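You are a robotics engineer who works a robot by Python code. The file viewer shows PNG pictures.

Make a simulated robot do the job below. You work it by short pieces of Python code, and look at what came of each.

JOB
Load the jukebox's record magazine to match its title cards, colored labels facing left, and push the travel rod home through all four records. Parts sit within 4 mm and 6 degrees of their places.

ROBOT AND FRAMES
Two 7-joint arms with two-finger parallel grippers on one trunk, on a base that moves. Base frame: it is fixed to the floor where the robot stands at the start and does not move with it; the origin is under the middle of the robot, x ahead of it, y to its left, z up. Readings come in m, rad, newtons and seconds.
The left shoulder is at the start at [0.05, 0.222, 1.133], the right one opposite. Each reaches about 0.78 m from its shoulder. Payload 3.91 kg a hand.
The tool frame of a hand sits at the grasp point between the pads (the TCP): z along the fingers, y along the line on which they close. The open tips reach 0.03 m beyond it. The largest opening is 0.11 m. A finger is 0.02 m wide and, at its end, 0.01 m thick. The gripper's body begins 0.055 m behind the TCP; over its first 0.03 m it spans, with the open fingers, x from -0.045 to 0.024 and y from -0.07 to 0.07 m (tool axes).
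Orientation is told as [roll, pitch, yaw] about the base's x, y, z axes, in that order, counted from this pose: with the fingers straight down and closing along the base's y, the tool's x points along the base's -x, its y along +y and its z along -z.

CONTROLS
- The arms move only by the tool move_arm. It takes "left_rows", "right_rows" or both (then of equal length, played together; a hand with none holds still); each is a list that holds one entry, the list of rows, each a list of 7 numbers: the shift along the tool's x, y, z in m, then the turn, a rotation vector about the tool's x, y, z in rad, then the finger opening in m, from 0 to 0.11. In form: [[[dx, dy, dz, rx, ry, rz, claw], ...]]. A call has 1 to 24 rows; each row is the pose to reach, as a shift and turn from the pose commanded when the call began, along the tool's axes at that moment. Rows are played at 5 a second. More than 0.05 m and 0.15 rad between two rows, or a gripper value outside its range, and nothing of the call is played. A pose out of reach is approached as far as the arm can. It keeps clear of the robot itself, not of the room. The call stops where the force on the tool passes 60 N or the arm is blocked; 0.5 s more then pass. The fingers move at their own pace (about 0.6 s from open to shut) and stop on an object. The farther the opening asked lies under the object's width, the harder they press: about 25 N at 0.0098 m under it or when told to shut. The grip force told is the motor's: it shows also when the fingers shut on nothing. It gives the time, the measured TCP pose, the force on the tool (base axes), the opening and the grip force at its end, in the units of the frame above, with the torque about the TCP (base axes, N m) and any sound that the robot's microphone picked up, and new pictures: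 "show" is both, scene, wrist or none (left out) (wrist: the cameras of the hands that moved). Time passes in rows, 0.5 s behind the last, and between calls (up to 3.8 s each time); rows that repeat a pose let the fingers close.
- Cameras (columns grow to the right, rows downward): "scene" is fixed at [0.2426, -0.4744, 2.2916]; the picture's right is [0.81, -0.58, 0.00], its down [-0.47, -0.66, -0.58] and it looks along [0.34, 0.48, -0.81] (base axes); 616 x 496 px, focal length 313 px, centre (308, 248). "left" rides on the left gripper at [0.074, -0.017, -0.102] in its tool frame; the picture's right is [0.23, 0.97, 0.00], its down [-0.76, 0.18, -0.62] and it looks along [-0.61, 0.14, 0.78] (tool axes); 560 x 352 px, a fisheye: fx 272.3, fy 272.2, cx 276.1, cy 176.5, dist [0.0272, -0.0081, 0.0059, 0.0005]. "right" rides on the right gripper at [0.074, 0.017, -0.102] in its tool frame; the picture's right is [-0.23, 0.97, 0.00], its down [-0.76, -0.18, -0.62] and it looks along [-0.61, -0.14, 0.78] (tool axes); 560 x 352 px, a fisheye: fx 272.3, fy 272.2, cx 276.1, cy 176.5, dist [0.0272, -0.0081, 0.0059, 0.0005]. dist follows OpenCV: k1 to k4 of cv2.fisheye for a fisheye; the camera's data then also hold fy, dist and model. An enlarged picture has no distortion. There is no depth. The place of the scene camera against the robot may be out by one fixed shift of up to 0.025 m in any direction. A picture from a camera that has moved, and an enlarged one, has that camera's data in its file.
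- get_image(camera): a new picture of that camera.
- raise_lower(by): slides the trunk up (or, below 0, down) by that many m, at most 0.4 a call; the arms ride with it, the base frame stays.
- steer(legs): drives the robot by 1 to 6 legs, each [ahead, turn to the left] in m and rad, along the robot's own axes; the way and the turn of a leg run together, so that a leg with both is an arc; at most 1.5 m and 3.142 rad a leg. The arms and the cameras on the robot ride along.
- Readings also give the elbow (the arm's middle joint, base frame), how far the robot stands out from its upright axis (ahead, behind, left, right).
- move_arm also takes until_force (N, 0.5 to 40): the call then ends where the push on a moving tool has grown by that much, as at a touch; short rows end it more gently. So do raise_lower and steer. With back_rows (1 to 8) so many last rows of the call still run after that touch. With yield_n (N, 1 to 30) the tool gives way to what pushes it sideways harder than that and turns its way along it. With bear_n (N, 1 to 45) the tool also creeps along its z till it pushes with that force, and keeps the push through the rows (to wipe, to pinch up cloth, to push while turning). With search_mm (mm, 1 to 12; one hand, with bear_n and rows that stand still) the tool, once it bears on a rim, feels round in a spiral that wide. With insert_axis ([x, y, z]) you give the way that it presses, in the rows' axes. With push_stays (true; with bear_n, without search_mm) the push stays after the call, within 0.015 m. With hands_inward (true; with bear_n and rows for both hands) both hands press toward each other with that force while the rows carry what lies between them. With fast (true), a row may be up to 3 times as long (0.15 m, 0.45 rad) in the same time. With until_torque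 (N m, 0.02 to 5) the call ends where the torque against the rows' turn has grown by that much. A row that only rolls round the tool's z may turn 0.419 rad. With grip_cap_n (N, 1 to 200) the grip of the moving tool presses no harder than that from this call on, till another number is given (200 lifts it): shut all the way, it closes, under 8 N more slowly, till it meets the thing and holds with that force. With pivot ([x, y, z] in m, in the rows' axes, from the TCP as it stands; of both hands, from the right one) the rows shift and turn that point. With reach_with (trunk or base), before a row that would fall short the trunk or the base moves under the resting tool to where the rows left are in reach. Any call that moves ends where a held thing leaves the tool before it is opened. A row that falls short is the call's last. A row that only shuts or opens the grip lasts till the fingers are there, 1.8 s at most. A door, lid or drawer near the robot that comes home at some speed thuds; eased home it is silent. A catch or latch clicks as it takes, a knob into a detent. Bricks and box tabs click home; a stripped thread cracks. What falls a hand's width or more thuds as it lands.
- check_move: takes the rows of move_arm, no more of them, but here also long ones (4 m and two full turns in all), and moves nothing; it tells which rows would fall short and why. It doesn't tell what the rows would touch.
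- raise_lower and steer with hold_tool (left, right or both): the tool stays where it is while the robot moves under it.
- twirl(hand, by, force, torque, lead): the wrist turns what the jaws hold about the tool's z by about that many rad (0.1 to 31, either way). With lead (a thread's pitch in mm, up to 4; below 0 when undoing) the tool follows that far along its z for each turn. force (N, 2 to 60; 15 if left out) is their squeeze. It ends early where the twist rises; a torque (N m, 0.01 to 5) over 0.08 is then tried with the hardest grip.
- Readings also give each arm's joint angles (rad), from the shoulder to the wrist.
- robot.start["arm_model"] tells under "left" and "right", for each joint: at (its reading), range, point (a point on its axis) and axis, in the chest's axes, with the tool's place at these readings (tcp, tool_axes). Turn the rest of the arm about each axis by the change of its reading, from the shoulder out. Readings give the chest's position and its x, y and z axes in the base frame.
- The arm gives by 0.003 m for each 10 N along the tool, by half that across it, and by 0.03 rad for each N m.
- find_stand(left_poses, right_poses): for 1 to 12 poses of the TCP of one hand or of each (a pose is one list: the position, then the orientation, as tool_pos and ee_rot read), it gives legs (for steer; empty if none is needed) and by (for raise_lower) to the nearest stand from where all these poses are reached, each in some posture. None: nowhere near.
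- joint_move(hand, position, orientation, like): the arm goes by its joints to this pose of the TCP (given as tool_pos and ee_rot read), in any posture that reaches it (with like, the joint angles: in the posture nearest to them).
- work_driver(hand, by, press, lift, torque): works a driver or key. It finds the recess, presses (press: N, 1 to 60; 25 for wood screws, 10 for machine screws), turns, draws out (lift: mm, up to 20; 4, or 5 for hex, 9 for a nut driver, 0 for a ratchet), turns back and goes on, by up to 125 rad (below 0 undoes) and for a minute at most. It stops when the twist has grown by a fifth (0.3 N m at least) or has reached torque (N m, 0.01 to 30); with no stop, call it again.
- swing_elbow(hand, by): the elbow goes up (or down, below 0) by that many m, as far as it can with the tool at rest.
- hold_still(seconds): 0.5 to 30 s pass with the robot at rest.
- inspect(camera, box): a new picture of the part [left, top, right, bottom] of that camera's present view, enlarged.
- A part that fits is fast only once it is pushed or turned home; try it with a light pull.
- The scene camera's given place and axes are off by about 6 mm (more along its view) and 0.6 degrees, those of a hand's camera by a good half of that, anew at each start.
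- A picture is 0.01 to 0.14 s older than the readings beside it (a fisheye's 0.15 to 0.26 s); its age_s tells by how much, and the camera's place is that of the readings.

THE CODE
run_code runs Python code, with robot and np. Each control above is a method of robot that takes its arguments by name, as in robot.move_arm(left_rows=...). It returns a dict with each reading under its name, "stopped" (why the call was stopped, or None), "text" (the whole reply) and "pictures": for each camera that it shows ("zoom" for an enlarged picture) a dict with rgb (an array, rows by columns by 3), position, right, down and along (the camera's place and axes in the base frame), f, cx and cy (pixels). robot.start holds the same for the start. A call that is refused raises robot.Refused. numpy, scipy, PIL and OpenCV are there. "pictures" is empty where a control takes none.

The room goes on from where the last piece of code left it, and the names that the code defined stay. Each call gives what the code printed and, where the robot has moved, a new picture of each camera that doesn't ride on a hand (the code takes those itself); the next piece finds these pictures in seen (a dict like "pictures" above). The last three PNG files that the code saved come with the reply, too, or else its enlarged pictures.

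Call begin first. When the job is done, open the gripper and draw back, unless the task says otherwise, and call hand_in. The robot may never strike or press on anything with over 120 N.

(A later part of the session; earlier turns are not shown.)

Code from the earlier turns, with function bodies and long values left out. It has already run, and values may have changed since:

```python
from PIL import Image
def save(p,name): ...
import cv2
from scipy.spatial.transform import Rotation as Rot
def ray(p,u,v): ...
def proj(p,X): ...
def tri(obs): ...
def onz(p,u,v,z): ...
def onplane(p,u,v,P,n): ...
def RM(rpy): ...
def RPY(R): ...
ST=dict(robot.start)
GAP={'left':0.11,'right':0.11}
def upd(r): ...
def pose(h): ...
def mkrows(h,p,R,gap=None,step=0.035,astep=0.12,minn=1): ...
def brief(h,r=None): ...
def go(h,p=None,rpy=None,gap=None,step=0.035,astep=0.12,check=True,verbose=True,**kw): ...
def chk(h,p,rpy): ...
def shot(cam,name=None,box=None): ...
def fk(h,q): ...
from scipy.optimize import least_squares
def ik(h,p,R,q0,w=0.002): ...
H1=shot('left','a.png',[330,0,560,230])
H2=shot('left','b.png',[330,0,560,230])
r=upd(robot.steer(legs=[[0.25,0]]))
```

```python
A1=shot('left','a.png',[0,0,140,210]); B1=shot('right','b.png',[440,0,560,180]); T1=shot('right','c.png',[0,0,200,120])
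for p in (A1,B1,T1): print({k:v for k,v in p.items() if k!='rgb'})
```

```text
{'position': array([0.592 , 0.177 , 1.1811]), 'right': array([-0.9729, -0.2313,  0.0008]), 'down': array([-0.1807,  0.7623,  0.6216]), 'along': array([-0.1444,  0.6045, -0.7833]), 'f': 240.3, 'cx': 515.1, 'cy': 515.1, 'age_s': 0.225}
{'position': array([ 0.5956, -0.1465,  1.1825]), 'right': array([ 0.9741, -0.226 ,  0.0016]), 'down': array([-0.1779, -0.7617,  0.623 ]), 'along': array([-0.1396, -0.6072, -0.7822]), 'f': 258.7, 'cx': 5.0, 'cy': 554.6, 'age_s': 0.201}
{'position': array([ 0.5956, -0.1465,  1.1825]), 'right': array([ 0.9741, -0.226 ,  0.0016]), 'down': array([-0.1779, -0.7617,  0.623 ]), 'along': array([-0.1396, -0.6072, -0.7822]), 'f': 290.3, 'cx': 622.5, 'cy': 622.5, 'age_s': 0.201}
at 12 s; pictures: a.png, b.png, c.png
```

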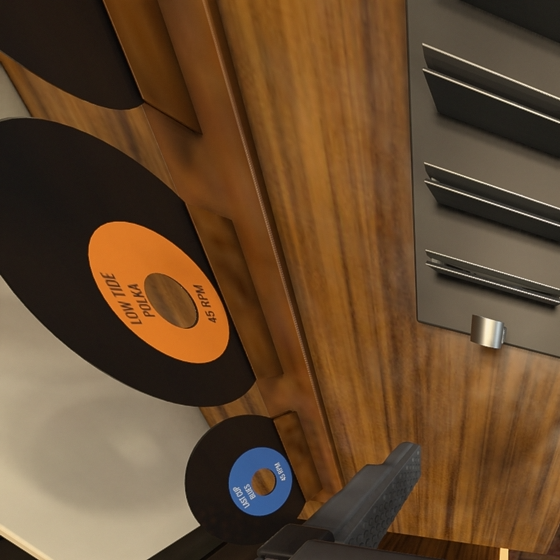

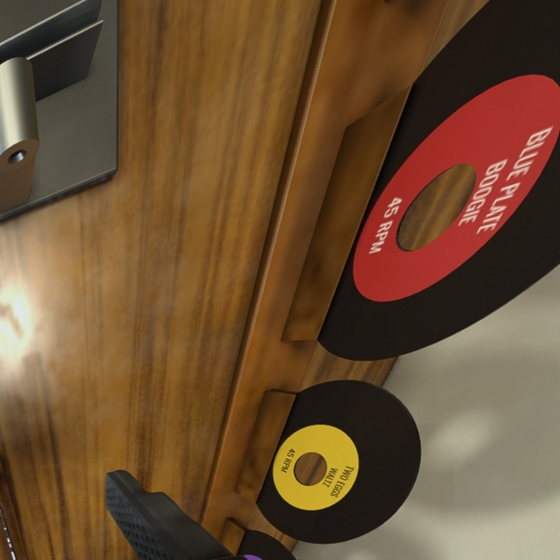

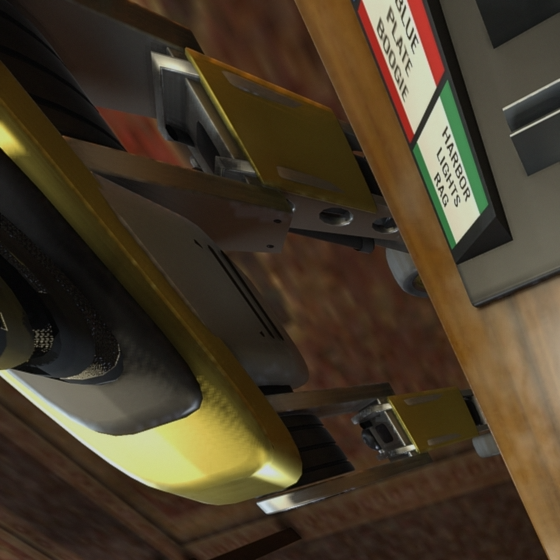

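```python
SS={}
for n,(u,v) in zip(['blue','orange','green','red','yellow','purple'],[(309,233),(330,254),(353,278),(378,304),(408,336),(442,371)]):
    SS[n]=shot('scene',None,[u-26,v-26,u+26,v+26])
sc={'blue':(305,251),'orange':(305,258),'green':(310,261),'red':(321,270),'yellow':(316,255),'purple':(309,250)}
print('blue',tri([(A1,263,481),(SS['blue'],*sc['blue'])]))
print('orange',tri([(A1,171,300),(SS['orange'],*sc['orange'])]))
print('red',tri([(B1,437,208),(SS['red'],*sc['red'])]))
print('yellow',tri([(B1,311,468),(SS['yellow'],*sc['yellow'])]))
for n in sc: print(n,onz(SS[n],*sc[n],0.875))
print('top yellow',onplane(B1,420,450,[0.92,0,0],np.array([1,0,0])), onplane(B1,311,468,[0.92,0,0],np.array([1,0,0])))
```

```text
blue (array([0.8952, 0.4278, 0.8881]), [0.0021, 0.0021])
orange (array([0.8932, 0.2332, 0.8977]), [0.0032, 0.0032])
red (array([ 0.9094, -0.1394,  0.8893]), [0.0006, 0.0006])
yellow (array([ 0.9138, -0.3295,  0.89  ]), [0.0009, 0.0009])
blue [0.901  0.4386 0.875 ]
orange [0.906 0.248 0.875]
green [0.9111 0.0558 0.875 ]
red [ 0.9166 -0.1354  0.875 ]
yellow [ 0.9218 -0.3273  0.875 ]
purple [ 0.9266 -0.5193  0.875 ]
top yellow [ 0.92   -0.2901  0.9587] [ 0.92   -0.334   0.8833]
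at 12 s; pictures: 068_zoom.png, 069_zoom.png, 070_zoom.png
```

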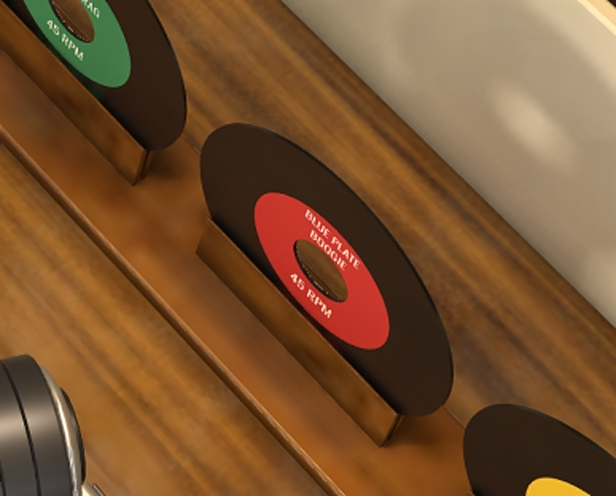

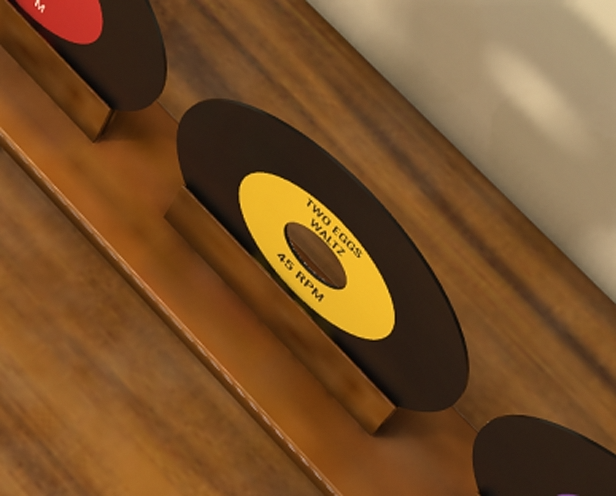

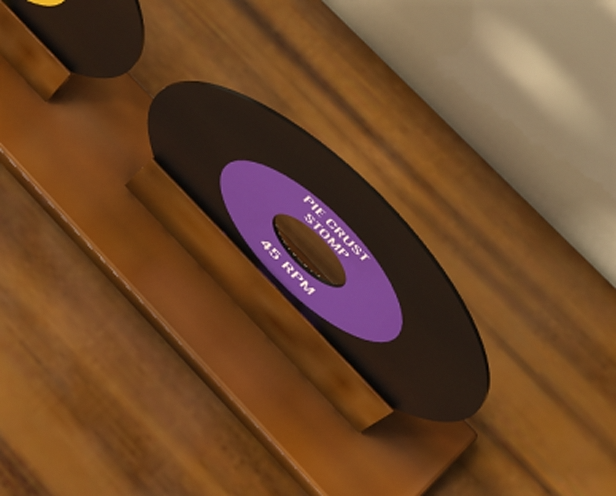

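```python
r=upd(robot.raise_lower(by=0.05)); print(r['stopped'],r['chest position'])
r=upd(robot.steer(legs=[[0.095,0]]))
print(r['text'])
chk('left',[0.895,0.43,1.04],[0,0,np.pi/2])
chk('left',[0.905,0.05,1.04],[0,0,np.pi/2])
chk('left',[0.62,0.095,1.04],[0,0,0])
chk('left',[0.62,0.095,1.04],[0,0,np.pi])
chk('right',[0.914,-0.33,1.04],[0,0,-np.pi/2])
chk('right',[0.62,0.145,1.04],[0,0,-np.pi+0.01])
shot('right','c.png',[0,0,200,120]);
```

```text
None [0.2483, -0.0007, 1.1807]
clock: 16.4
left_tool_pos: [0.6261, 0.2498, 1.127]
left_ee_rot: [0.0, 0.0, 1.574]
left_ft_force: [-0.1, 0.4, 0.4]
left_wrist_torque: [0.02, -0.03, 0.01]
left_finger_gap: 0.11
left_grip_force: 0.1
left_joint angles: [2.066, 1.145, -1.613, 2.162, -1.166, 1.791, -0.506]
left_elbow: [0.4718, 0.4881, 1.247]
right_tool_pos: [0.6294, -0.2218, 1.1295]
right_ee_rot: [0.0, 0.0, -1.568]
right_ft_force: [-0.1, 0.2, 0.1]
right_wrist_torque: [-0.03, 0.03, 0.02]
right_finger_gap: 0.11
right_grip_force: 0.1
right_joint angles: [1.993, 1.044, -1.529, 2.152, -1.164, 1.787, -0.414]
right_elbow: [0.5003, -0.4689, 1.2503]
trunk travel left (down, up): [-0.423, 0.059]
robot x, y, heading: [0.3003, -0.0037, -0.002]
stands out: [0.401, 0.293, 0.546, 0.529]
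chest position: [0.2986, -0.0011, 1.1815]
chest axes: [[1.0, 0.0, 0.0], [0.0, 1.0, 0.0], [0.0, 0.0, 1.0]]
stops so far: 1
stopped in leg 1: the robot was blocked (the scanner: something stands in the base's way); the commanded pose is now the measured one
every row is in reach
every row is in reach
every row is in reach
every row is in reach
every row is in reach
right hand would fall short: row 1 (row 1: the arm would meet the other arm; short by 0.03 m and 0.122 rad; the last pose is in reach with the trunk moved by 0.05 m; with reach_with the robot looks for a place from which the rows are in reach)
at 16 s; pictures: scene, c.png
```

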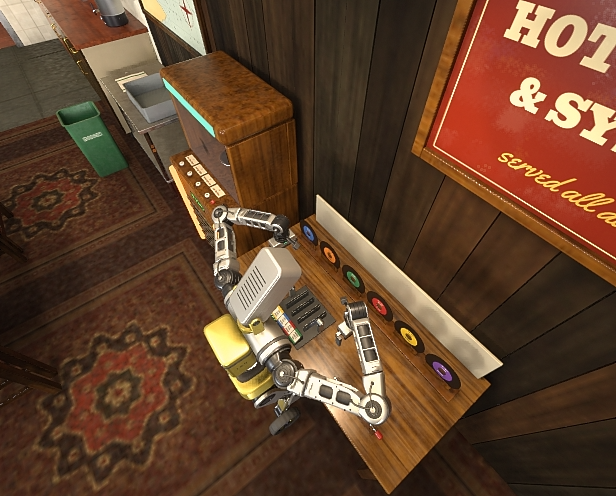

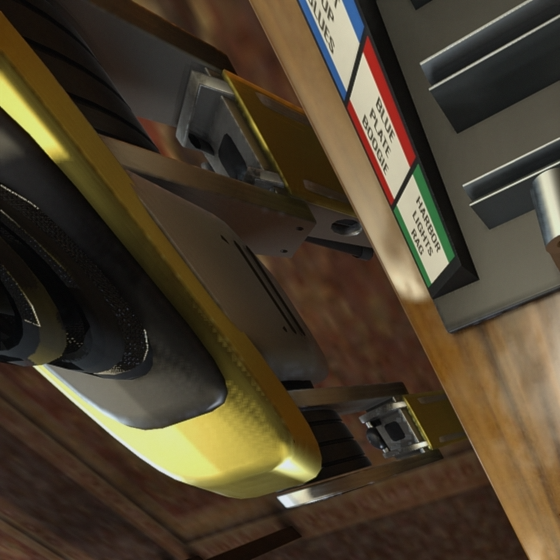

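```python
def shotat(cam,X,half,name=None):
    # enlarged picture round a world point
    p=robot.get_image(camera=cam)['pictures'][cam]
    u,v=proj(p,X)[0]; W,H=p['rgb'].shape[1],p['rgb'].shape[0]
    b=[max(0,u-half),max(0,v-half),min(W,u+half),min(H,v+half)]
    z=shot(cam,name,b); z['tool']=pose(cam) if cam!='scene' else None; z['cam']=cam
    return z
go('left',[0.62,0.10,1.04],[0,0,0])
shot('left','a.png')
M1=shotat('left',[0.59,0.07,0.82],120,'b.png')
M1b=shotat('left',[0.62,0.095,0.83],60,'c.png')
```

```text
left pos [0.619  0.099  1.0423] rpy [ 0.004 -0.001 -0.003] F [-0.2, 0.6, -0.2] T [0.02, -0.02, 0.02] gap 0.11 grip 0.1 q [1.772, 0.651, -1.593, 2.199, -1.384, 1.56, -1.597] elb [0.5936, 0.387, 1.2342] stop None
at 20 s; pictures: scene, a.png, b.png, c.png
```

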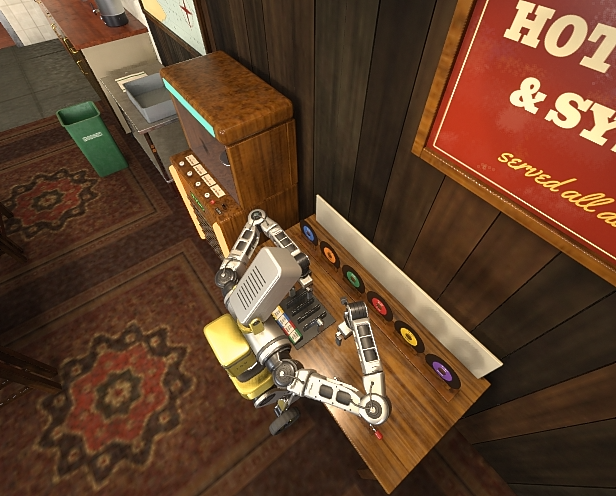

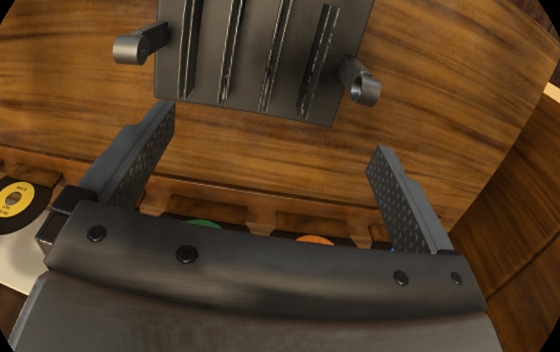

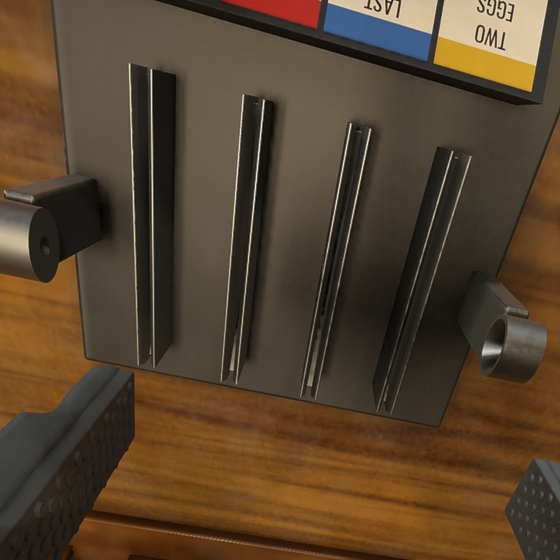

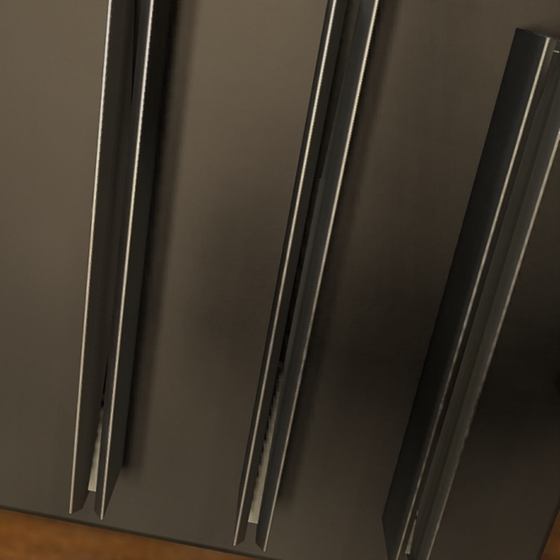

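```python
VIEWS=[]
def campose_to_tcp(h,cam_xy,z,yaw):
    R=RM([0,0,yaw]); c=np.array([0.074,-0.017 if h=='left' else 0.017,-0.102])
    o=R@c; return np.array([cam_xy[0]-o[0],cam_xy[1]-o[1],z])
def view(h,X=[0.60,0.07,0.81],half=120):
    upd(robot.hold_still(seconds=0.5))
    z=shotat(h,X,half); VIEWS.append(z); return z
def montage(ps,name,cols=3,size=None):
    ims=[np.asarray(p['rgb'] if isinstance(p,dict) else p) for p in ps]
    if size: ims=[cv2.resize(i,size,interpolation=cv2.INTER_AREA) for i in ims]
    while len(ims)%cols: ims.append(np.zeros_like(ims[0]))
    Image.fromarray(np.vstack([np.hstack(ims[i:i+cols]) for i in range(0,len(ims),cols)])).save(name)
go('right',[0.66,-0.32,1.10],[0,0,-np.pi/2])
for p,yaw in [([0.52,0.10,1.04],0),([0.56,0.13,1.0],0.0),([0.56,0.0,1.03],0.8),([0.60,0.02,1.02],np.pi/2),([0.66,0.05,1.04],2.3),([0.66,0.10,1.03],np.pi-0.02)]:
    r=go('left',p,[0,0,yaw],verbose=False); brief('left'); view('left')
montage(VIEWS,'a.png')
```

```text
right pos [ 0.6588 -0.3201  1.1001] rpy [ 0.     0.002 -1.568] F [-0.1, -0.7, -0.1] T [-0.01, -0.02, -0.01] gap 0.11 grip 0.0 q [1.885, 1.281, -1.552, 2.035, -1.34, 1.815, -0.791] elb [0.4481, -0.4995, 1.2164] stop None
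!! err 0.0053 clock: 21.9
left_tool_pos: [0.5251, 0.1006, 1.0387]
left_ee_rot: [-0.001, 0.001, -0.001]
left_ft_force: [0.5, 0.3, -0.5]
left_wrist_torque: [0.03, -0.02, 0.03]
left_finger_gap: 0.11
left_grip_force: 0.0
left_joint angles: [1.822, 0.627, -1.576, 2.513, -1.333, 1.491, -1.265]
left_elbow: [0.5945, 0.383, 1.2456]
left hand out of reach, approached as far as the arm can: row 3 (row 3: joint 4 at its end (1 is at the shoulder); short by 0.005 m and 0.0 rad)
right_tool_pos: [0.6591, -0.3198, 1.0998]
right_ee_rot: [0.0, 0.0, -1.568]
right_ft_force: [0.6, -0.2, 1.2]
right_wrist_torque: [-0.01, 0.01, 0.01]
right_finger_gap: 0.11
right_grip_force: 0.0
right_joint angles: [1.881, 1.281, -1.552, 2.037, -
left pos [0.5251 0.1006 1.0387] rpy [-0.001  0.001 -0.001] F [0.5, 0.3, -0.5] T [0.03, -0.02, 0.03] gap 0.11 grip 0.0 q [1.822, 0.627, -1.576, 2.513, -1.333, 1.491, -1.265] elb [0.5945, 0.383, 1.2456] stop None
left pos [0.5617 0.1284 0.9999] rpy [-0.001  0.004 -0.001] F [-0.1, -0.1, -0.4] T [-0.01, 0.0, 0.0] gap 0.11 grip 0.1 q [1.714, 0.773, -1.688, 2.459, -1.511, 1.482, -1.464] elb [0.5727, 0.4157, 1.217] stop None
left pos [0.5582 0.0013 1.0308] rpy [-0.002 -0.002  0.802] F [-0.5, 0.7, 0.9] T [0.01, -0.01, -0.01] gap 0.11 grip 0.0 q [1.806, 0.255, -1.611, 2.175, -1.375, 1.459, -0.438] elb [0.6342, 0.2767, 1.2482] stop None
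left pos [0.6013 0.0207 1.019 ] rpy [0.004 0.004 1.571] F [0.6, 0.1, -0.2] T [-0.02, -0.02, -0.01] gap 0.11 grip 0.2 q [1.82, 0.349, -1.703, 2.105, -1.389, 1.41, 0.155] elb [0.6263, 0.3057, 1.2504] stop None
left pos [0.6603 0.0494 1.0409] rpy [-0.003 -0.004  2.304] F [0.1, 0.1, 0.5] T [0.03, -0.02, -0.01] gap 0.11 grip 0.1 q [1.871, 0.445, -1.728, 1.957, -1.328, 1.454, 0.637] elb [0.6158, 0.3328, 1.2609] stop None
left pos [0.6606 0.0997 1.0313] rpy [0.001 0.    3.121] F [0.3, 0.1, 0.2] T [-0.02, 0.04, 0.0] gap 0.11 grip 0.0 q [1.932, 0.607, -1.829, 2.049, -1.325, 1.398, 1.363] elb [0.5921, 0.3754, 1.2661] stop None
at 33 s; pictures: scene, a.png
```

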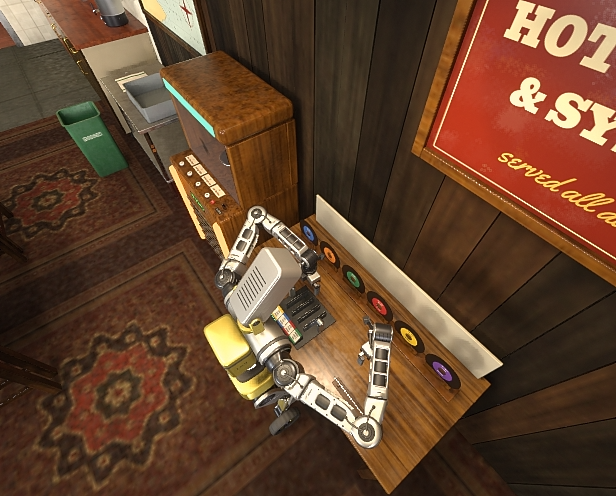

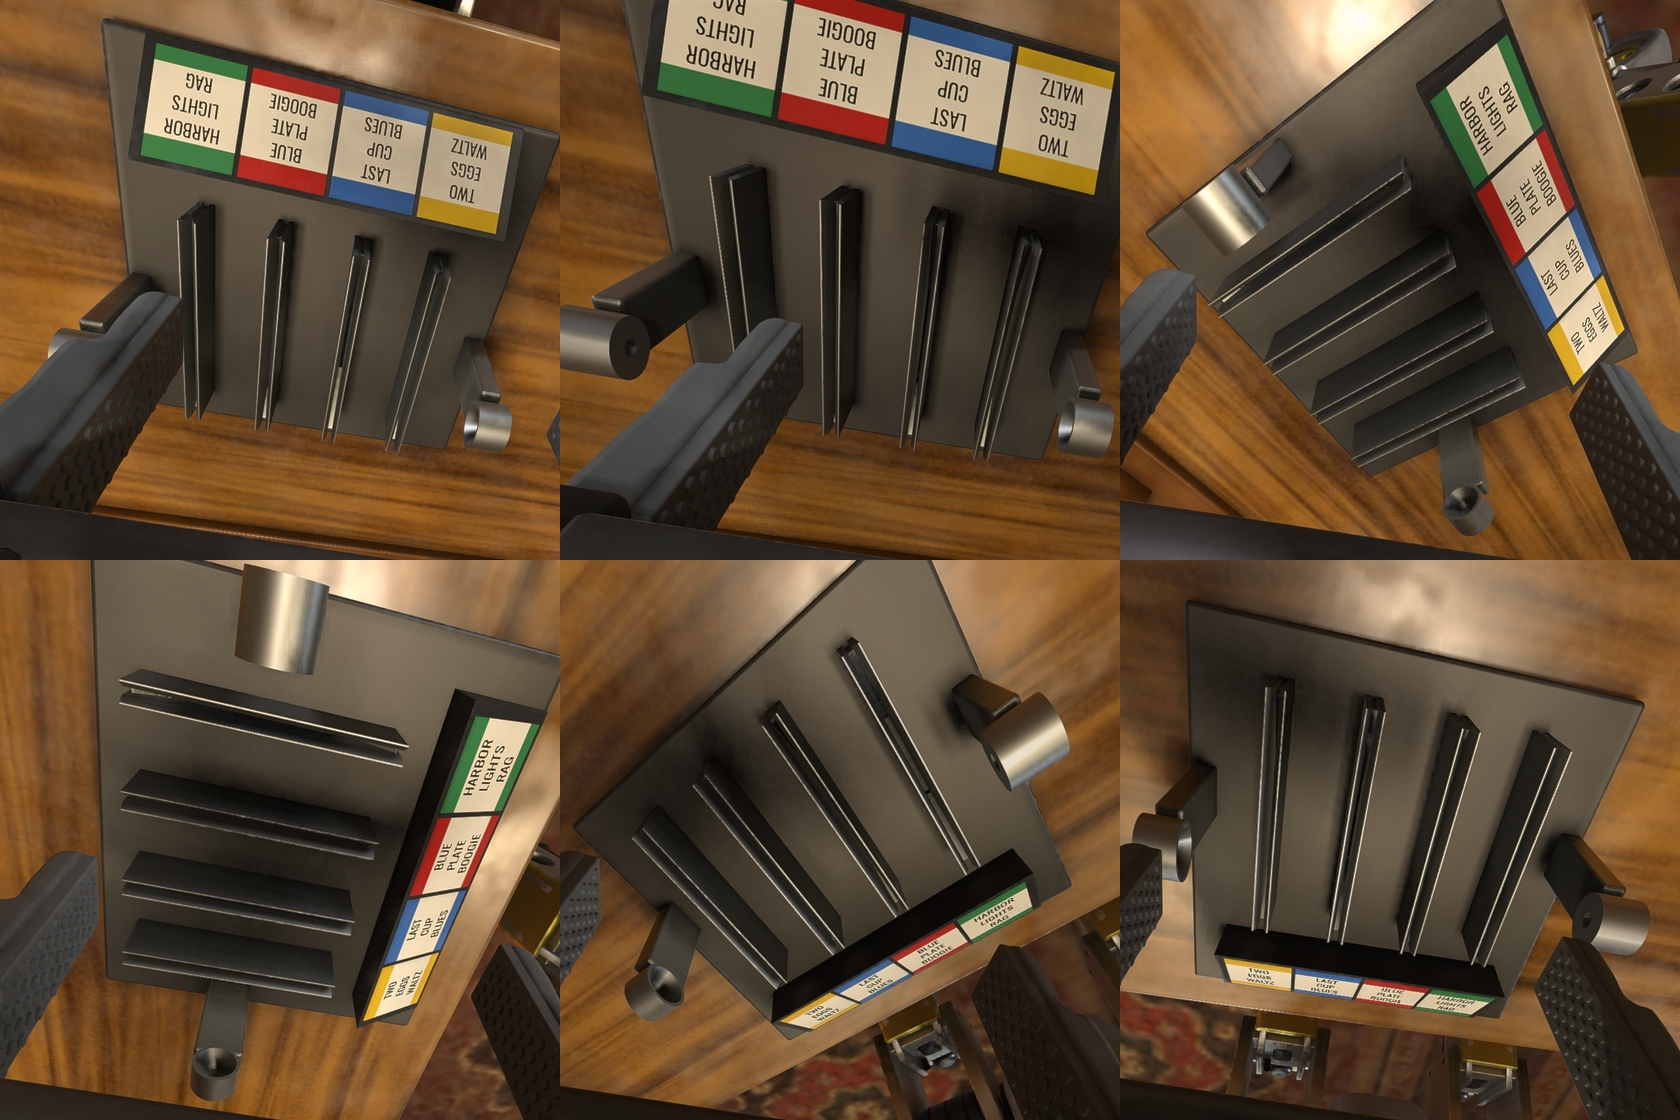

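```python
_go=go
def go(h,p=None,rpy=None,gap=None,step=0.035,astep=0.12,verbose=True,**kw):
    p0,Rc=pose(h)
    p=p0 if p is None else np.array(p,float)
    R=Rc if rpy is None else RM(rpy)
    if gap is not None: GAP[h]=gap
    for it in range(4):
        rows=mkrows(h,p,R,None,step,astep)
        last=len(rows)<=24; rows=rows[:24]
        r=upd(robot.move_arm(**{h+'_rows':[rows]},**kw))
        if r['stopped'] or last: break
    e=np.linalg.norm(pose(h)[0]-p)
    if verbose: brief(h)
    ex=extra(r)
    if ex or e>0.004: print('!! err',round(e,4),ex)
    return r
KNOWN=('clock','left_','right_','left joints','right joints','trunk travel','robot x','stands out','chest ','stops so far')
def extra(r): return [l for l in r['text'].split('\n') if l and not l.startswith(KNOWN)]
go('left',[0.70,0.33,1.10],[0,0,np.pi/2])
for p,yaw in [([0.54,0.02,1.04],0),([0.56,0.10,1.03],-0.8),([0.60,0.12,1.03],-np.pi/2),([0.66,0.09,1.04],-2.3),([0.66,0.04,1.03],-np.pi+0.02),([0.64,0.13,1.0],-np.pi+0.02)]:
    r=go('right',p,[0,0,yaw]); view('right')
montage(VIEWS[6:],'a.png')
```

```text
left pos [0.6974 0.3308 1.0997] rpy [-0.001  0.001  1.568] F [-0.4, -0.1, 1.0] T [-0.04, -0.02, -0.01] gap 0.11 grip 0.0 q [1.988, 1.199, -1.719, 1.866, -1.354, 1.754, -0.897] elb [0.4679, 0.4925, 1.2311] stop None
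right pos [0.5414 0.0206 1.0395] rpy [-0.004  0.    -0.007] F [-0.6, -0.4, 0.2] T [-0.01, 0.01, 0.0] gap 0.11 grip 0.1 q [1.77, 0.161, -1.534, 2.149, -1.368, 1.524, -1.15] elb [0.642, -0.2489, 1.2418] stop None
right pos [0.5608 0.1014 1.0306] rpy [ 0.001 -0.003 -0.803] F [0.3, 0.2, -0.4] T [-0.01, -0.02, 0.02] gap 0.11 grip 0.1 q [1.806, -0.087, -1.607, 1.831, -1.358, 1.457, -0.436] elb [0.6314, -0.1742, 1.249] stop None
right pos [0.6002 0.119  1.0311] rpy [-0.002  0.002 -1.569] F [-0.7, 0.9, -0.4] T [0.04, 0.04, 0.02] gap 0.11 grip 0.0 q [1.833, -0.124, -1.66, 1.656, -1.319, 1.429, 0.178] elb [0.6338, -0.166, 1.2566] stop None
right pos [0.6604 0.0894 1.0394] rpy [ 0.002 -0.001 -2.302] F [-0.2, 1.3, 0.5] T [-0.01, 0.0, 0.02] gap 0.11 grip 0.2 q [1.868, -0.026, -1.719, 1.562, -1.271, 1.424, 0.705] elb [0.6331, -0.193, 1.2684] stop None
right pos [0.6594 0.0415 1.0306] rpy [-0.002  0.008 -3.125] F [-0.6, 0.5, 0.7] T [0.02, 0.02, 0.03] gap 0.11 grip 0.0 q [1.955, 0.119, -1.827, 1.738, -1.225, 1.314, 1.511] elb [0.6265, -0.2363, 1.287] stop None
right pos [0.64   0.1289 0.9997] rpy [ 0.001 -0.01  -3.123] F [0.2, 0.4, 0.3] T [0.02, -0.03, 0.01] gap 0.11 grip 0.0 q [1.873, -0.178, -1.827, 1.489, -1.229, 1.302, 1.562] elb [0.628, -0.1518, 1.2615] stop None
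at 50 s; pictures: scene, a.png
```

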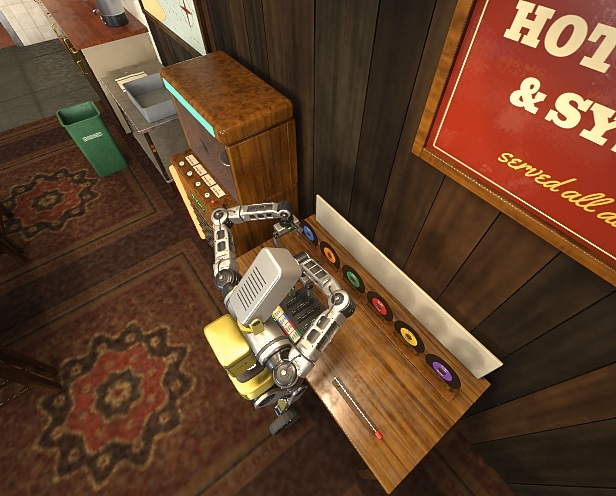

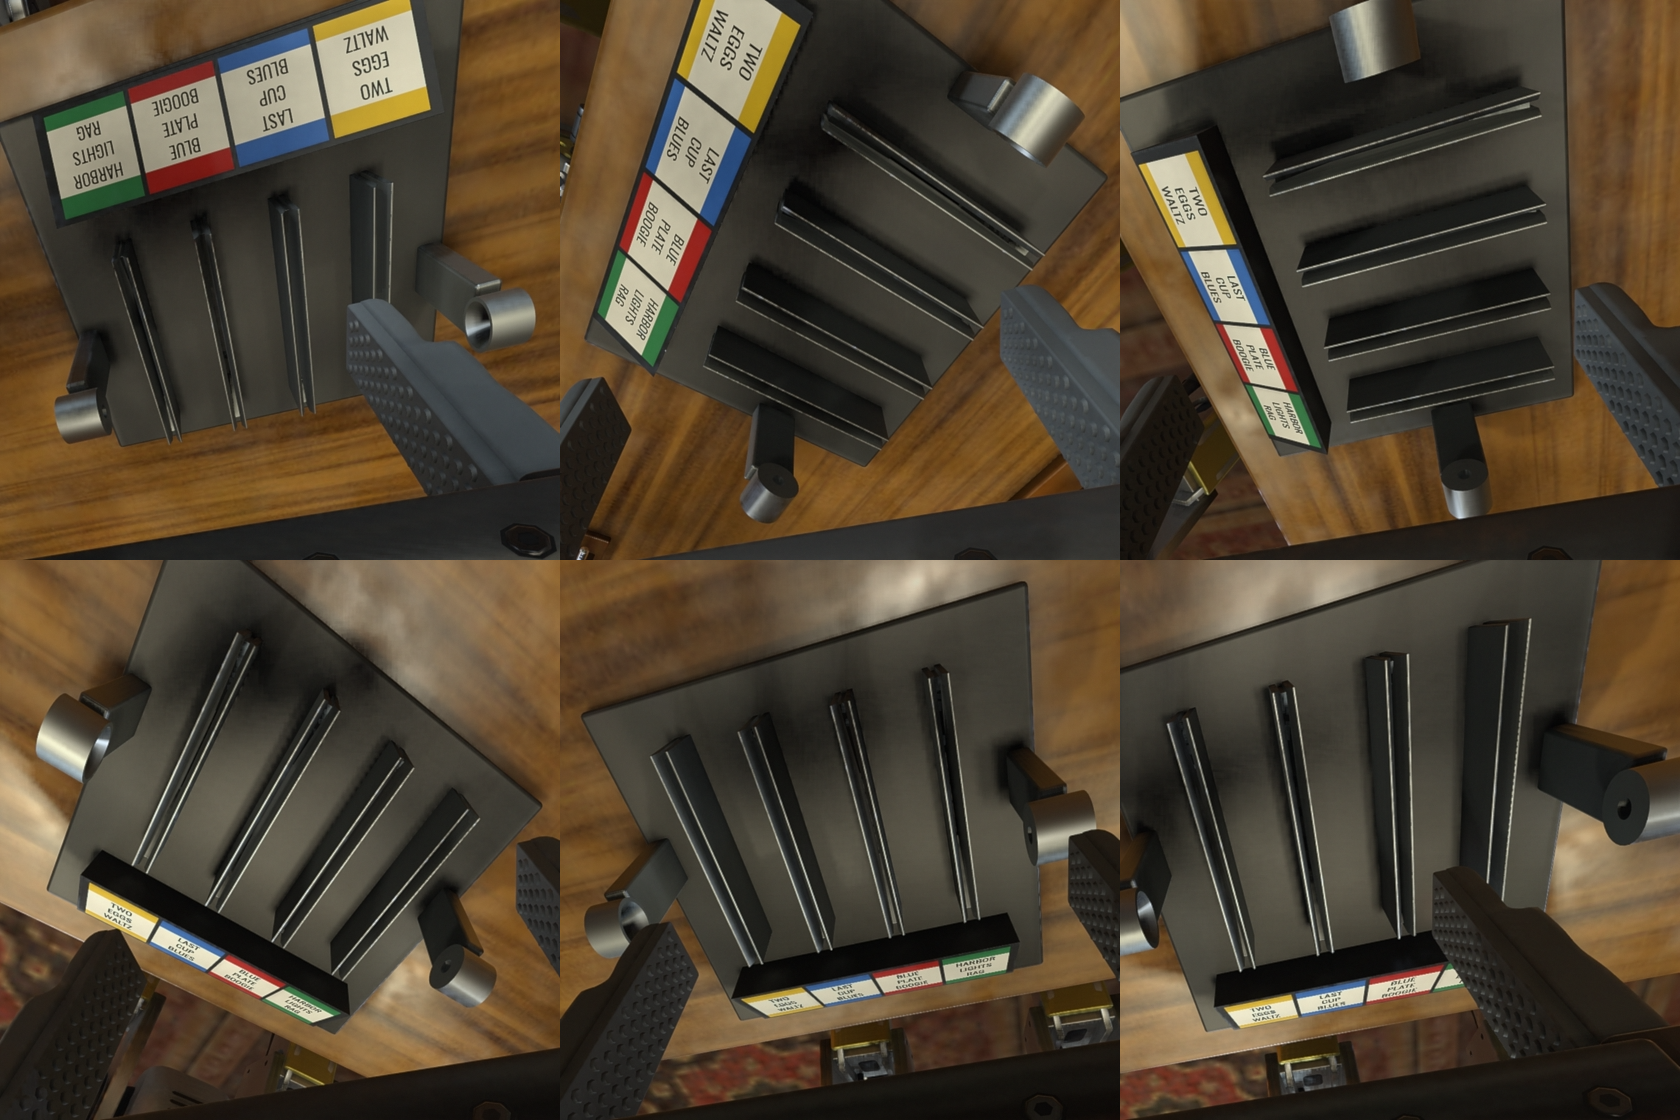

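```python
OBS={
0:{'gRN':(178,219),'gLN':(195,221),'gRF':(185,416),'gLF':(199,418),'rRN':(267,235),'rLN':(282,237),'rRF':(255,429),'rLF':(268,430),'bRF':(322,439),'bLF':(335,441),'yRF':(386,449),'yLF':(398,451),'cgN':(156,43),'cgF':(140,156),'cyN':(513,132),'cyF':(497,234)},
1:{'gRN':(709,177),'gLN':(729,181),'rRN':(820,199),'rLN':(839,202),'rRF':(824,435),'rLF':(839,437),'bRF':(901,447),'bLF':(915,449),'yRF':(974,459),'yLF':(987,461),'cgF':(657,90),'cyF':(1095,194),'hRi':(631,347)},
2:{'cgN':(1507,35),'cgF':(1430,100),'cyN':(1623,331),'cyF':(1574,384)},
3:{'gRF':(120,681),'gLF':(120,702),'gRN':(408,746),'gLN':(402,766),'rRF':(121,791),'rLF':(121,809),'rRN':(378,843),'rLN':(374,858),'bRF':(122,880),'bLF':(122,894),'bRN':(355,921),'bLN':(351,934),'yRF':(122,953),'yLF':(122,964),'yRN':(335,986),'yLN':(332,997),'cgN':(538,725),'cgF':(476,716),'cyF':(362,1020)},
4:{'gRF':(857,643),'gLF':(840,653),'rRF':(777,707),'rLF':(763,716),'bRF':(706,772),'bLF':(693,783),'yRF':(644,826),'yLF':(632,837)},
5:{'yLF':(1265,687),'yRF':(1283,690),'bLF':(1367,708),'bRF':(1385,711),'rLF':(1464,728),'rRF':(1479,731),'gLF':(1555,746),'gRF':(1571,750),'hRi':(1586,917),'cyF':(1223,957),'cgF':(1497,997)},
6:{'cgN':(47,130),'cgF':(66,219),'cyF':(431,109),'yRN':(377,185),'yLN':(392,183),'bRF':(302,415),'bLF':(315,413),'rRF':(234,430),'rLF':(246,427),'gRF':(170,442),'gLF':(181,440)},
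7:{'cgF':(654,368),'cgN':(597,315),'hRi':(778,480),'gLF':(887,438),'gRF':(881,448),'rLF':(932,386),'rRF':(924,396),'bLF':(981,327),'bRF':(972,338)},
8:{'yLN':(1265,176),'yRN':(1270,195),'yLF':(1538,93),'yRF':(1541,115),'bLN':(1297,270),'bRN':(1303,285),'bLF':(1544,205),'bRF':(1545,223),'rLN':(1325,347),'rRN':(1329,359),'rLF':(1549,293),'rRF':(1550,307),'gLN':(1348,412),'gRN':(1351,422),'gLF':(1553,367),'gRF':(1554,378),'hRi':(1466,473),'cyN':(1139,164),'cyF':(1197,151),'cgF':(1320,446)},
9:{'hRi':(446,967),'gLF':(470,808),'gRF':(479,819),'rLF':(402,755),'rRF':(413,766),'cyF':(89,881)},
10:{'yLF':(652,756),'yRF':(668,752),'bLF':(739,732),'bRF':(755,728),'cyF':(741,997),'cgF':(1008,944)},
11:{'yLF':(1167,722),'yRF':(1186,717),'bLF':(1274,691),'bRF':(1294,686),'rLF':(1386,659),'rRF':(1408,653),'gLF':(1507,625),'gRF':(1530,619),'hRi':(1624,807),'cyF':(1222,1007)},
}
OBS={i:{k:(u-((i%6)%3)*560,v-((i%6)//3)*560) for k,(u,v) in d.items()} for i,d in OBS.items()}
CAL={'left':np.zeros(6),'right':np.zeros(6)}
def corr(p,c=None,extra6=None):
    c=CAL[p['cam']] if c is None else c
    B=np.stack([p['right'],p['down'],p['along']],1); U,_,Vt=np.linalg.svd(B); B=U@Vt
    pos=np.array(p['position'])+B@c[:3]; B=B@Rot.from_rotvec(c[3:]).as_matrix()
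    if extra6 is not None:
        pos=pos+extra6[:3]; B=Rot.from_rotvec(extra6[3:]).as_matrix()@B
    q=dict(p); q['position']=pos; q['right'],q['down'],q['along']=B.T; return q
names=sorted({k for d in OBS.values() for k in d})
X0={n:tri([(VIEWS[i],*d[n]) for i,d in OBS.items() if n in d])[0] for n in names}
def res(x):
    cl={'left':x[:6],'right':x[6:12]}; E=x[12:12+72].reshape(12,6); P=dict(zip(names,x[84:].reshape(-1,3))); out=[]
    for i,d in OBS.items():
        q=corr(VIEWS[i],cl[VIEWS[i]['cam']],E[i]); ks=list(d)
        out.append((proj(q,np.array([P[k] for k in ks]))-np.array([d[k] for k in ks])).ravel())
    out+= [x[:12]/np.tile([.003]*3+[.006]*3,2),(E/np.array([.0003]*3+[.0008]*3)).ravel()]
    return np.concatenate(out)
x0=np.r_[np.zeros(84),np.concatenate([X0[n] for n in names])]
print('rms0',np.sqrt(np.mean(res(x0)[:-84]**2)))
s=least_squares(res,x0,loss='soft_l1',x_scale=0.001)
print('rms',np.sqrt(np.mean(s.fun[:-84]**2)),np.abs(s.fun[:-84]).max()); print(s.x[:6],s.x[6:12]); print(s.x[12:84].reshape(12,6)*1000)
PT=dict(zip(names,s.x[84:].reshape(-1,3)))
for n in names: print(n,PT[n])
Cv=np.linalg.inv(s.jac.T@s.jac); print(np.sqrt(np.diag(Cv))[:12]*1000,np.sqrt(np.diag(Cv))[84:90]*1000)
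CAL={'left':s.x[:6].copy(),'right':s.x[6:12].copy()}
```

```text
rms0 2.7615184506782646
rms 1.0899801952119619 9.761173922176738
[-0.0006  0.0016  0.0039 -0.0026  0.0003  0.0009] [ 0.0008  0.0054  0.0008 -0.0004 -0.0002  0.0001]
[[ 0.2062 -0.5114  0.1153 -1.5319 -0.4444  0.1501]
 [ 0.0288  0.2386 -0.0996  0.5041 -0.0189 -0.1161]
 [ 0.3626  0.1093  0.0461  0.3371 -0.6194  0.0378]
 [-0.7997 -0.1827 -0.1684 -0.512   1.2081  0.4033]
 [ 0.2391  0.2527  0.1655  0.6051 -0.4053 -0.2363]
 [ 0.5813 -0.1892 -0.0688 -0.4358 -0.9443 -0.223 ]
 [-0.3811 -0.2733 -0.1341 -0.7517  1.9103 -0.0913]
 [ 0.1569  0.0705  0.0144  0.2883 -0.7323 -0.2525]
 [ 0.0449  0.9174  0.0606  0.6633 -0.1537 -0.103 ]
 [-0.0683  0.0406 -0.0764  0.184   0.1436  0.0152]
 [-0.2865  0.049   0.2756  0.2062  1.1288  0.0769]
 [-0.7093 -0.1704 -0.0719 -0.2831  0.5517  0.3758]]
bLF [0.6888 0.105  0.8442]
bLN [0.5501 0.1016 0.843 ]
bRF [0.689  0.0959 0.8441]
bRN [0.5504 0.0924 0.8427]
cgF [ 0.5256 -0.0265  0.841 ]
cgN [ 0.4798 -0.0273  0.8101]
cyF [0.5204 0.1696 0.8408]
cyN [0.4746 0.1685 0.8086]
gLF [0.6915 0.0055 0.8432]
gLN [0.553  0.0019 0.8448]
gRF [ 0.6913 -0.0032  0.8444]
gRN [ 0.5534 -0.0072  0.8447]
hRi [ 0.6231 -0.03    0.8915]
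rLF [0.6905 0.0552 0.8432]
rLN [0.5511 0.051  0.8422]
rRF [0.6906 0.0463 0.8436]
rRN [0.5517 0.0424 0.8428]
yLF [0.6875 0.1549 0.8443]
yLN [0.5494 0.1513 0.8439]
yRF [0.6879 0.1458 0.8442]
yRN [0.5488 0.1426 0.8434]
[1.0185 2.0842 2.4435 3.0345 3.2266 3.3467 1.0804 2.2501 2.3934 3.1186
 3.3005 3.4143] [0.4722 0.4111 3.398  0.6391 0.5573 3.5457]
at 50 s; pictures: none, as the robot has not moved
```

```python
j=0
for i,d in OBS.items():
    for k in d:
        e=s.fun[j:j+2]; j+=2
        if np.abs(e).max()>2.5: print(i,k,e)
REC={'blue':np.array([0.895,0.43,0.889]),'green':np.array([0.905,0.05,0.889]),'red':np.array([0.909,-0.139,0.889]),'yellow':np.array([0.914,-0.33,0.889])}
RV={k:[] for k in REC}
def recview(h,ks):
    upd(robot.hold_still(seconds=0.5))
    for k in ks:
        d=np.linalg.norm(REC[k]-pose(h)[0]-[0,0,0.1])
        RV[k].append(shotat(h,REC[k],min(90,272*0.10/d)))
go('right',[0.66,0.0,1.08],[0,0,-np.pi/2])
go('right',[0.76,-0.02,1.08],[0,0,-0.5]); recview('right',['red','green'])
go('right',[0.76,-0.22,1.08],[0,0,-0.1]); recview('right',['red','yellow'])
go('right',[0.80,-0.15,1.08],[0,0,-0.9]); recview('right',['red','yellow'])
go('right',[0.78,-0.36,1.08],[0,0,-0.3]); recview('right',['yellow'])
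montage(RV['red']+RV['yellow'],'a.png',size=(400,400))
```

```text
0 cgF [-0.1965 -2.6898]
4 gRF [ 1.5143 -2.8071]
4 gLF [ 2.7115 -0.5381]
4 rRF [-1.0818  2.9553]
4 rLF [-0.8546  5.4178]
6 cgN [-2.3241 -9.7612]
right pos [ 0.659  -0.0002  1.0787] rpy [ 0.001 -0.001 -1.563] F [-0.4, -0.8, 1.0] T [0.02, 0.03, -0.03] gap 0.11 grip 0.1 q [1.897, 0.281, -1.62, 1.812, -1.258, 1.539, -0.059] elb [0.6256, -0.2845, 1.2727] stop None
right pos [ 0.76   -0.0191  1.0813] rpy [-0.002  0.001 -0.506] F [0.1, 0.8, -0.6] T [0.0, 0.04, 0.04] gap 0.11 grip 0.0 q [1.782, 0.251, -1.564, 1.428, -1.374, 1.662, -1.45] elb [0.6363, -0.2748, 1.2421] stop None
right pos [ 0.7637 -0.2206  1.0792] rpy [ 0.008 -0.004 -0.092] F [0.6, 1.0, -0.3] T [0.03, 0.04, -0.03] gap 0.11 grip 0.1 q [1.766, 0.817, -1.548, 1.663, -1.419, 1.712, -2.189] elb [0.5626, -0.4269, 1.2235] stop None
right pos [ 0.7988 -0.1482  1.0781] rpy [-0.004 -0.006 -0.9  ] F [0.6, 0.5, -0.6] T [0.02, -0.01, -0.03] gap 0.11 grip 0.0 q [1.792, 0.548, -1.607, 1.445, -1.396, 1.677, -1.337] elb [0.6065, -0.3602, 1.2337] stop None
right pos [ 0.7788 -0.3615  1.0819] rpy [ 0.004  0.006 -0.297] F [0.8, -0.4, -0.3] T [0.01, 0.03, -0.02] gap 0.11 grip 0.1 q [1.782, 1.03, -1.581, 1.466, -1.473, 1.754, -2.398] elb [0.5134, -0.468, 1.2172] stop None
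at 63 s; pictures: scene, a.png
```

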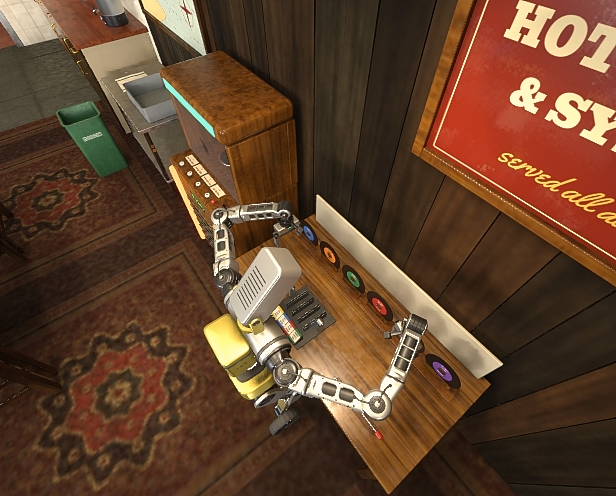

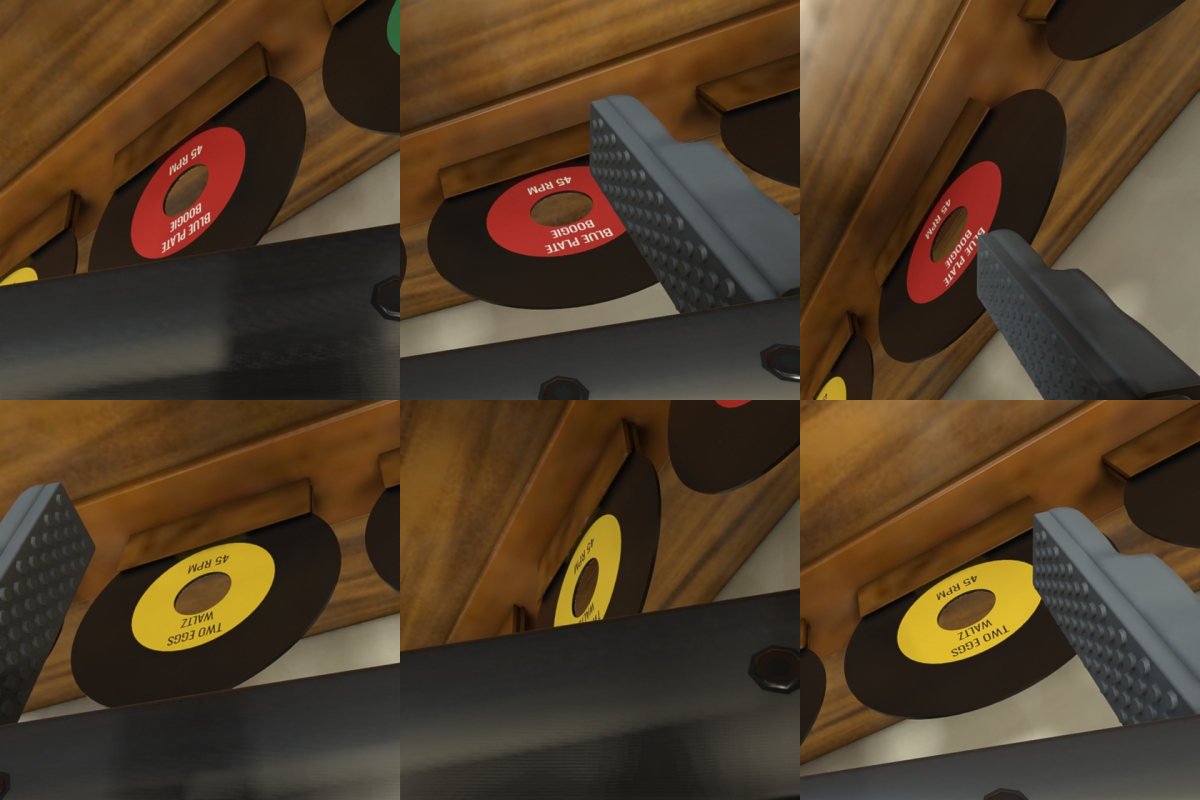

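```python
go('right',[0.72,-0.33,1.10],[0,0,-np.pi/2],verbose=False)
go('left',[0.76,0.33,1.08],[0,0,0.7]); recview('left',['blue'])
go('left',[0.76,0.43,1.08],[0,0,0.2]); recview('left',['blue'])
go('left',[0.80,0.40,1.08],[0,0,1.3]); recview('left',['blue'])
go('left',[0.76,0.10,1.08],[0,0,-0.1]); recview('left',['green'])
go('left',[0.78,0.0,1.08],[0,0,0.4]); recview('left',['green'])
go('left',[0.78,0.04,1.08],[0,0,1.3]); recview('left',['green'])
montage(RV['blue']+RV['green'],'a.png',cols=4,size=(400,400))
from scipy.ndimage import map_coordinates
def labelmask(rgb,k):
    hsv=cv2.cvtColor(np.ascontiguousarray(rgb),cv2.COLOR_RGB2HSV); H,S,V=[hsv[...,i].astype(int) for i in range(3)]
    if k=='red': m=((H<6)|(H>172))&(S>130)&(V>70)
    if k=='yellow': m=(H>=20)&(H<34)&(S>150)&(V>130)
    if k=='green': m=(H>50)&(H<90)&(S>80)&(V>45)
    if k=='blue': m=(H>98)&(H<120)&(S>105)&(V>70)
    return cv2.morphologyEx(m.astype(np.uint8),cv2.MORPH_OPEN,np.ones((3,3),np.uint8))
def labelpts(p,k):
    m=labelmask(p['rgb'],k); cs,_=cv2.findContours(m,cv2.RETR_EXTERNAL,cv2.CHAIN_APPROX_NONE)
    c=max(cs,key=cv2.contourArea)[:,0,:].astype(float)
    sm=cv2.GaussianBlur(m.astype(np.float32),(0,0),2); gx=cv2.Sobel(sm,cv2.CV_32F,1,0);gy=cv2.Sobel(sm,cv2.CV_32F,0,1)
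    V=p['rgb'].astype(float).max(2); out=[]
    for u,v in c[::3]:
        if not(8<u<m.shape[1]-8 and 8<v<m.shape[0]-8): continue
        n=-np.array([gx[int(v),int(u)],gy[int(v),int(u)]]); 
        if np.linalg.norm(n)<1e-3: continue
        n/=np.linalg.norm(n); t=np.arange(-4,5.1,0.25)
        pr=map_coordinates(V,[v+t*n[1],u+t*n[0]],order=1); hi,lo=pr[:4].mean(),pr[-4:].mean()
        if lo>50 or hi-lo<30: continue
        i=np.argmax(pr<(hi+lo)/2)
        if i==0: continue
        tt=t[i-1]+0.25*(pr[i-1]-(hi+lo)/2)/(pr[i-1]-pr[i]); out.append([u+tt*n[0]+0.5,v+tt*n[1]+0.5])
    return np.array(out)
def rays(p,uv):
    d=np.outer((uv[:,0]-p['cx'])/p['f'],p['right'])+np.outer((uv[:,1]-p['cy'])/p['f'],p['down'])+np.array(p['along'])
    return d/np.linalg.norm(d,axis=1)[:,None]
def fitcircle(data,c0,az0,rad=None):
    # data: list of (pic, uv); az0: azimuth of the normal
    def nrm(a,e): return np.array([np.cos(a)*np.cos(e),np.sin(a)*np.cos(e),np.sin(e)])
    def f(x):
        c=x[:3];n=nrm(x[3],x[4]);r=x[5] if rad is None else rad;o=[]
        e1=np.cross(n,[0,0,1]);e1/=np.linalg.norm(e1);e2=np.cross(n,e1)
        for p,uv in data:
            d=rays(p,uv);X=p['position']+d*(((c-p['position'])@n)/(d@n))[:,None]; w=X-c; L=np.linalg.norm(w,axis=1); w/=L[:,None]
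            tg=np.cross(n,w); m=np.cross(tg,d); m/=np.linalg.norm(m,axis=1)[:,None]
            o.append((L-r)*np.abs((w*m).sum(1))*1000)
        return np.r_[np.concatenate(o),(x[5]-0.045)*(0 if rad is None else 1)]
    s=least_squares(f,np.r_[c0,az0,0,0.045],loss='cauchy',f_scale=0.5,x_scale=[.001]*3+[.01,.01,.001])
    return s.x,np.median(np.abs(s.fun))
for k in REC:
    data=[(corr(p),labelpts(p,k)) for p in RV[k]]
    x,e=fitcircle(data,REC[k],np.pi); print(k,[len(d[1]) for d in data],x[:3],np.degrees(x[3:5]),x[5],e)
```

```text
left pos [0.762  0.3301 1.0798] rpy [-0.001  0.003  0.698] F [0.3, 0.8, 1.0] T [0.02, 0.03, 0.0] gap 0.11 grip 0.1 q [1.908, 1.03, -1.752, 1.6, -1.395, 1.674, -1.878] elb [0.5093, 0.4673, 1.2373] stop None
left pos [0.7604 0.4315 1.0811] rpy [0.    0.002 0.202] F [0.1, 0.8, -0.3] T [0.0, -0.02, -0.01] gap 0.11 grip 0.0 q [1.888, 1.155, -1.723, 1.424, -1.464, 1.73, -2.674] elb [0.4849, 0.4878, 1.2238] stop None
left pos [0.8001 0.3981 1.0778] rpy [ 0.002 -0.005  1.304] F [0.0, 0.2, -0.3] T [-0.01, -0.02, 0.01] gap 0.11 grip 0.0 q [1.874, 0.993, -1.758, 1.288, -1.435, 1.684, -1.55] elb [0.5202, 0.4607, 1.2304] stop None
left pos [0.7588 0.1026 1.0841] rpy [-0.001  0.001 -0.107] F [0.3, 0.9, 0.1] T [0.01, 0.02, 0.02] gap 0.11 grip 0.1 q [1.829, 0.503, -1.628, 1.597, -1.342, 1.63, -2.154] elb [0.6103, 0.3488, 1.2497] stop None
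!! err 0.005 []
left pos [ 0.7802 -0.0007  1.078 ] rpy [-0.004  0.     0.403] F [1.1, 0.1, 0.4] T [-0.03, -0.02, 0.0] gap 0.11 grip 0.1 q [1.815, 0.162, -1.646, 1.288, -1.33, 1.6, -1.62] elb [0.6367, 0.2522, 1.2517] stop None
left pos [0.7797 0.041  1.0798] rpy [ 0.    -0.001  1.303] F [0.0, 0.5, -0.8] T [0.03, 0.0, 0.02] gap 0.11 grip 0.1 q [1.88, 0.276, -1.728, 1.379, -1.265, 1.56, -0.761] elb [0.6254, 0.2836, 1.2672] stop None
blue [156, 169, 155] [0.8872 0.4263 0.8962] [181.2212  -0.6616] 0.04640646582472193 0.28886074400006806
green [63, 173, 159, 147] [0.8972 0.0468 0.8963] [181.0777   0.05  ] 0.04515856142349807 0.25001736810567843
red [154, 133, 137] [ 0.9033 -0.1427  0.895 ] [181.4448  -0.7894] 0.04662880999907508 0.20734423182569922
yellow [162, 130, 146] [ 0.9093 -0.3337  0.8958] [181.0474  -1.259 ] 0.0470401680780425 0.6344984639550276
at 80 s; pictures: scene, a.png
```

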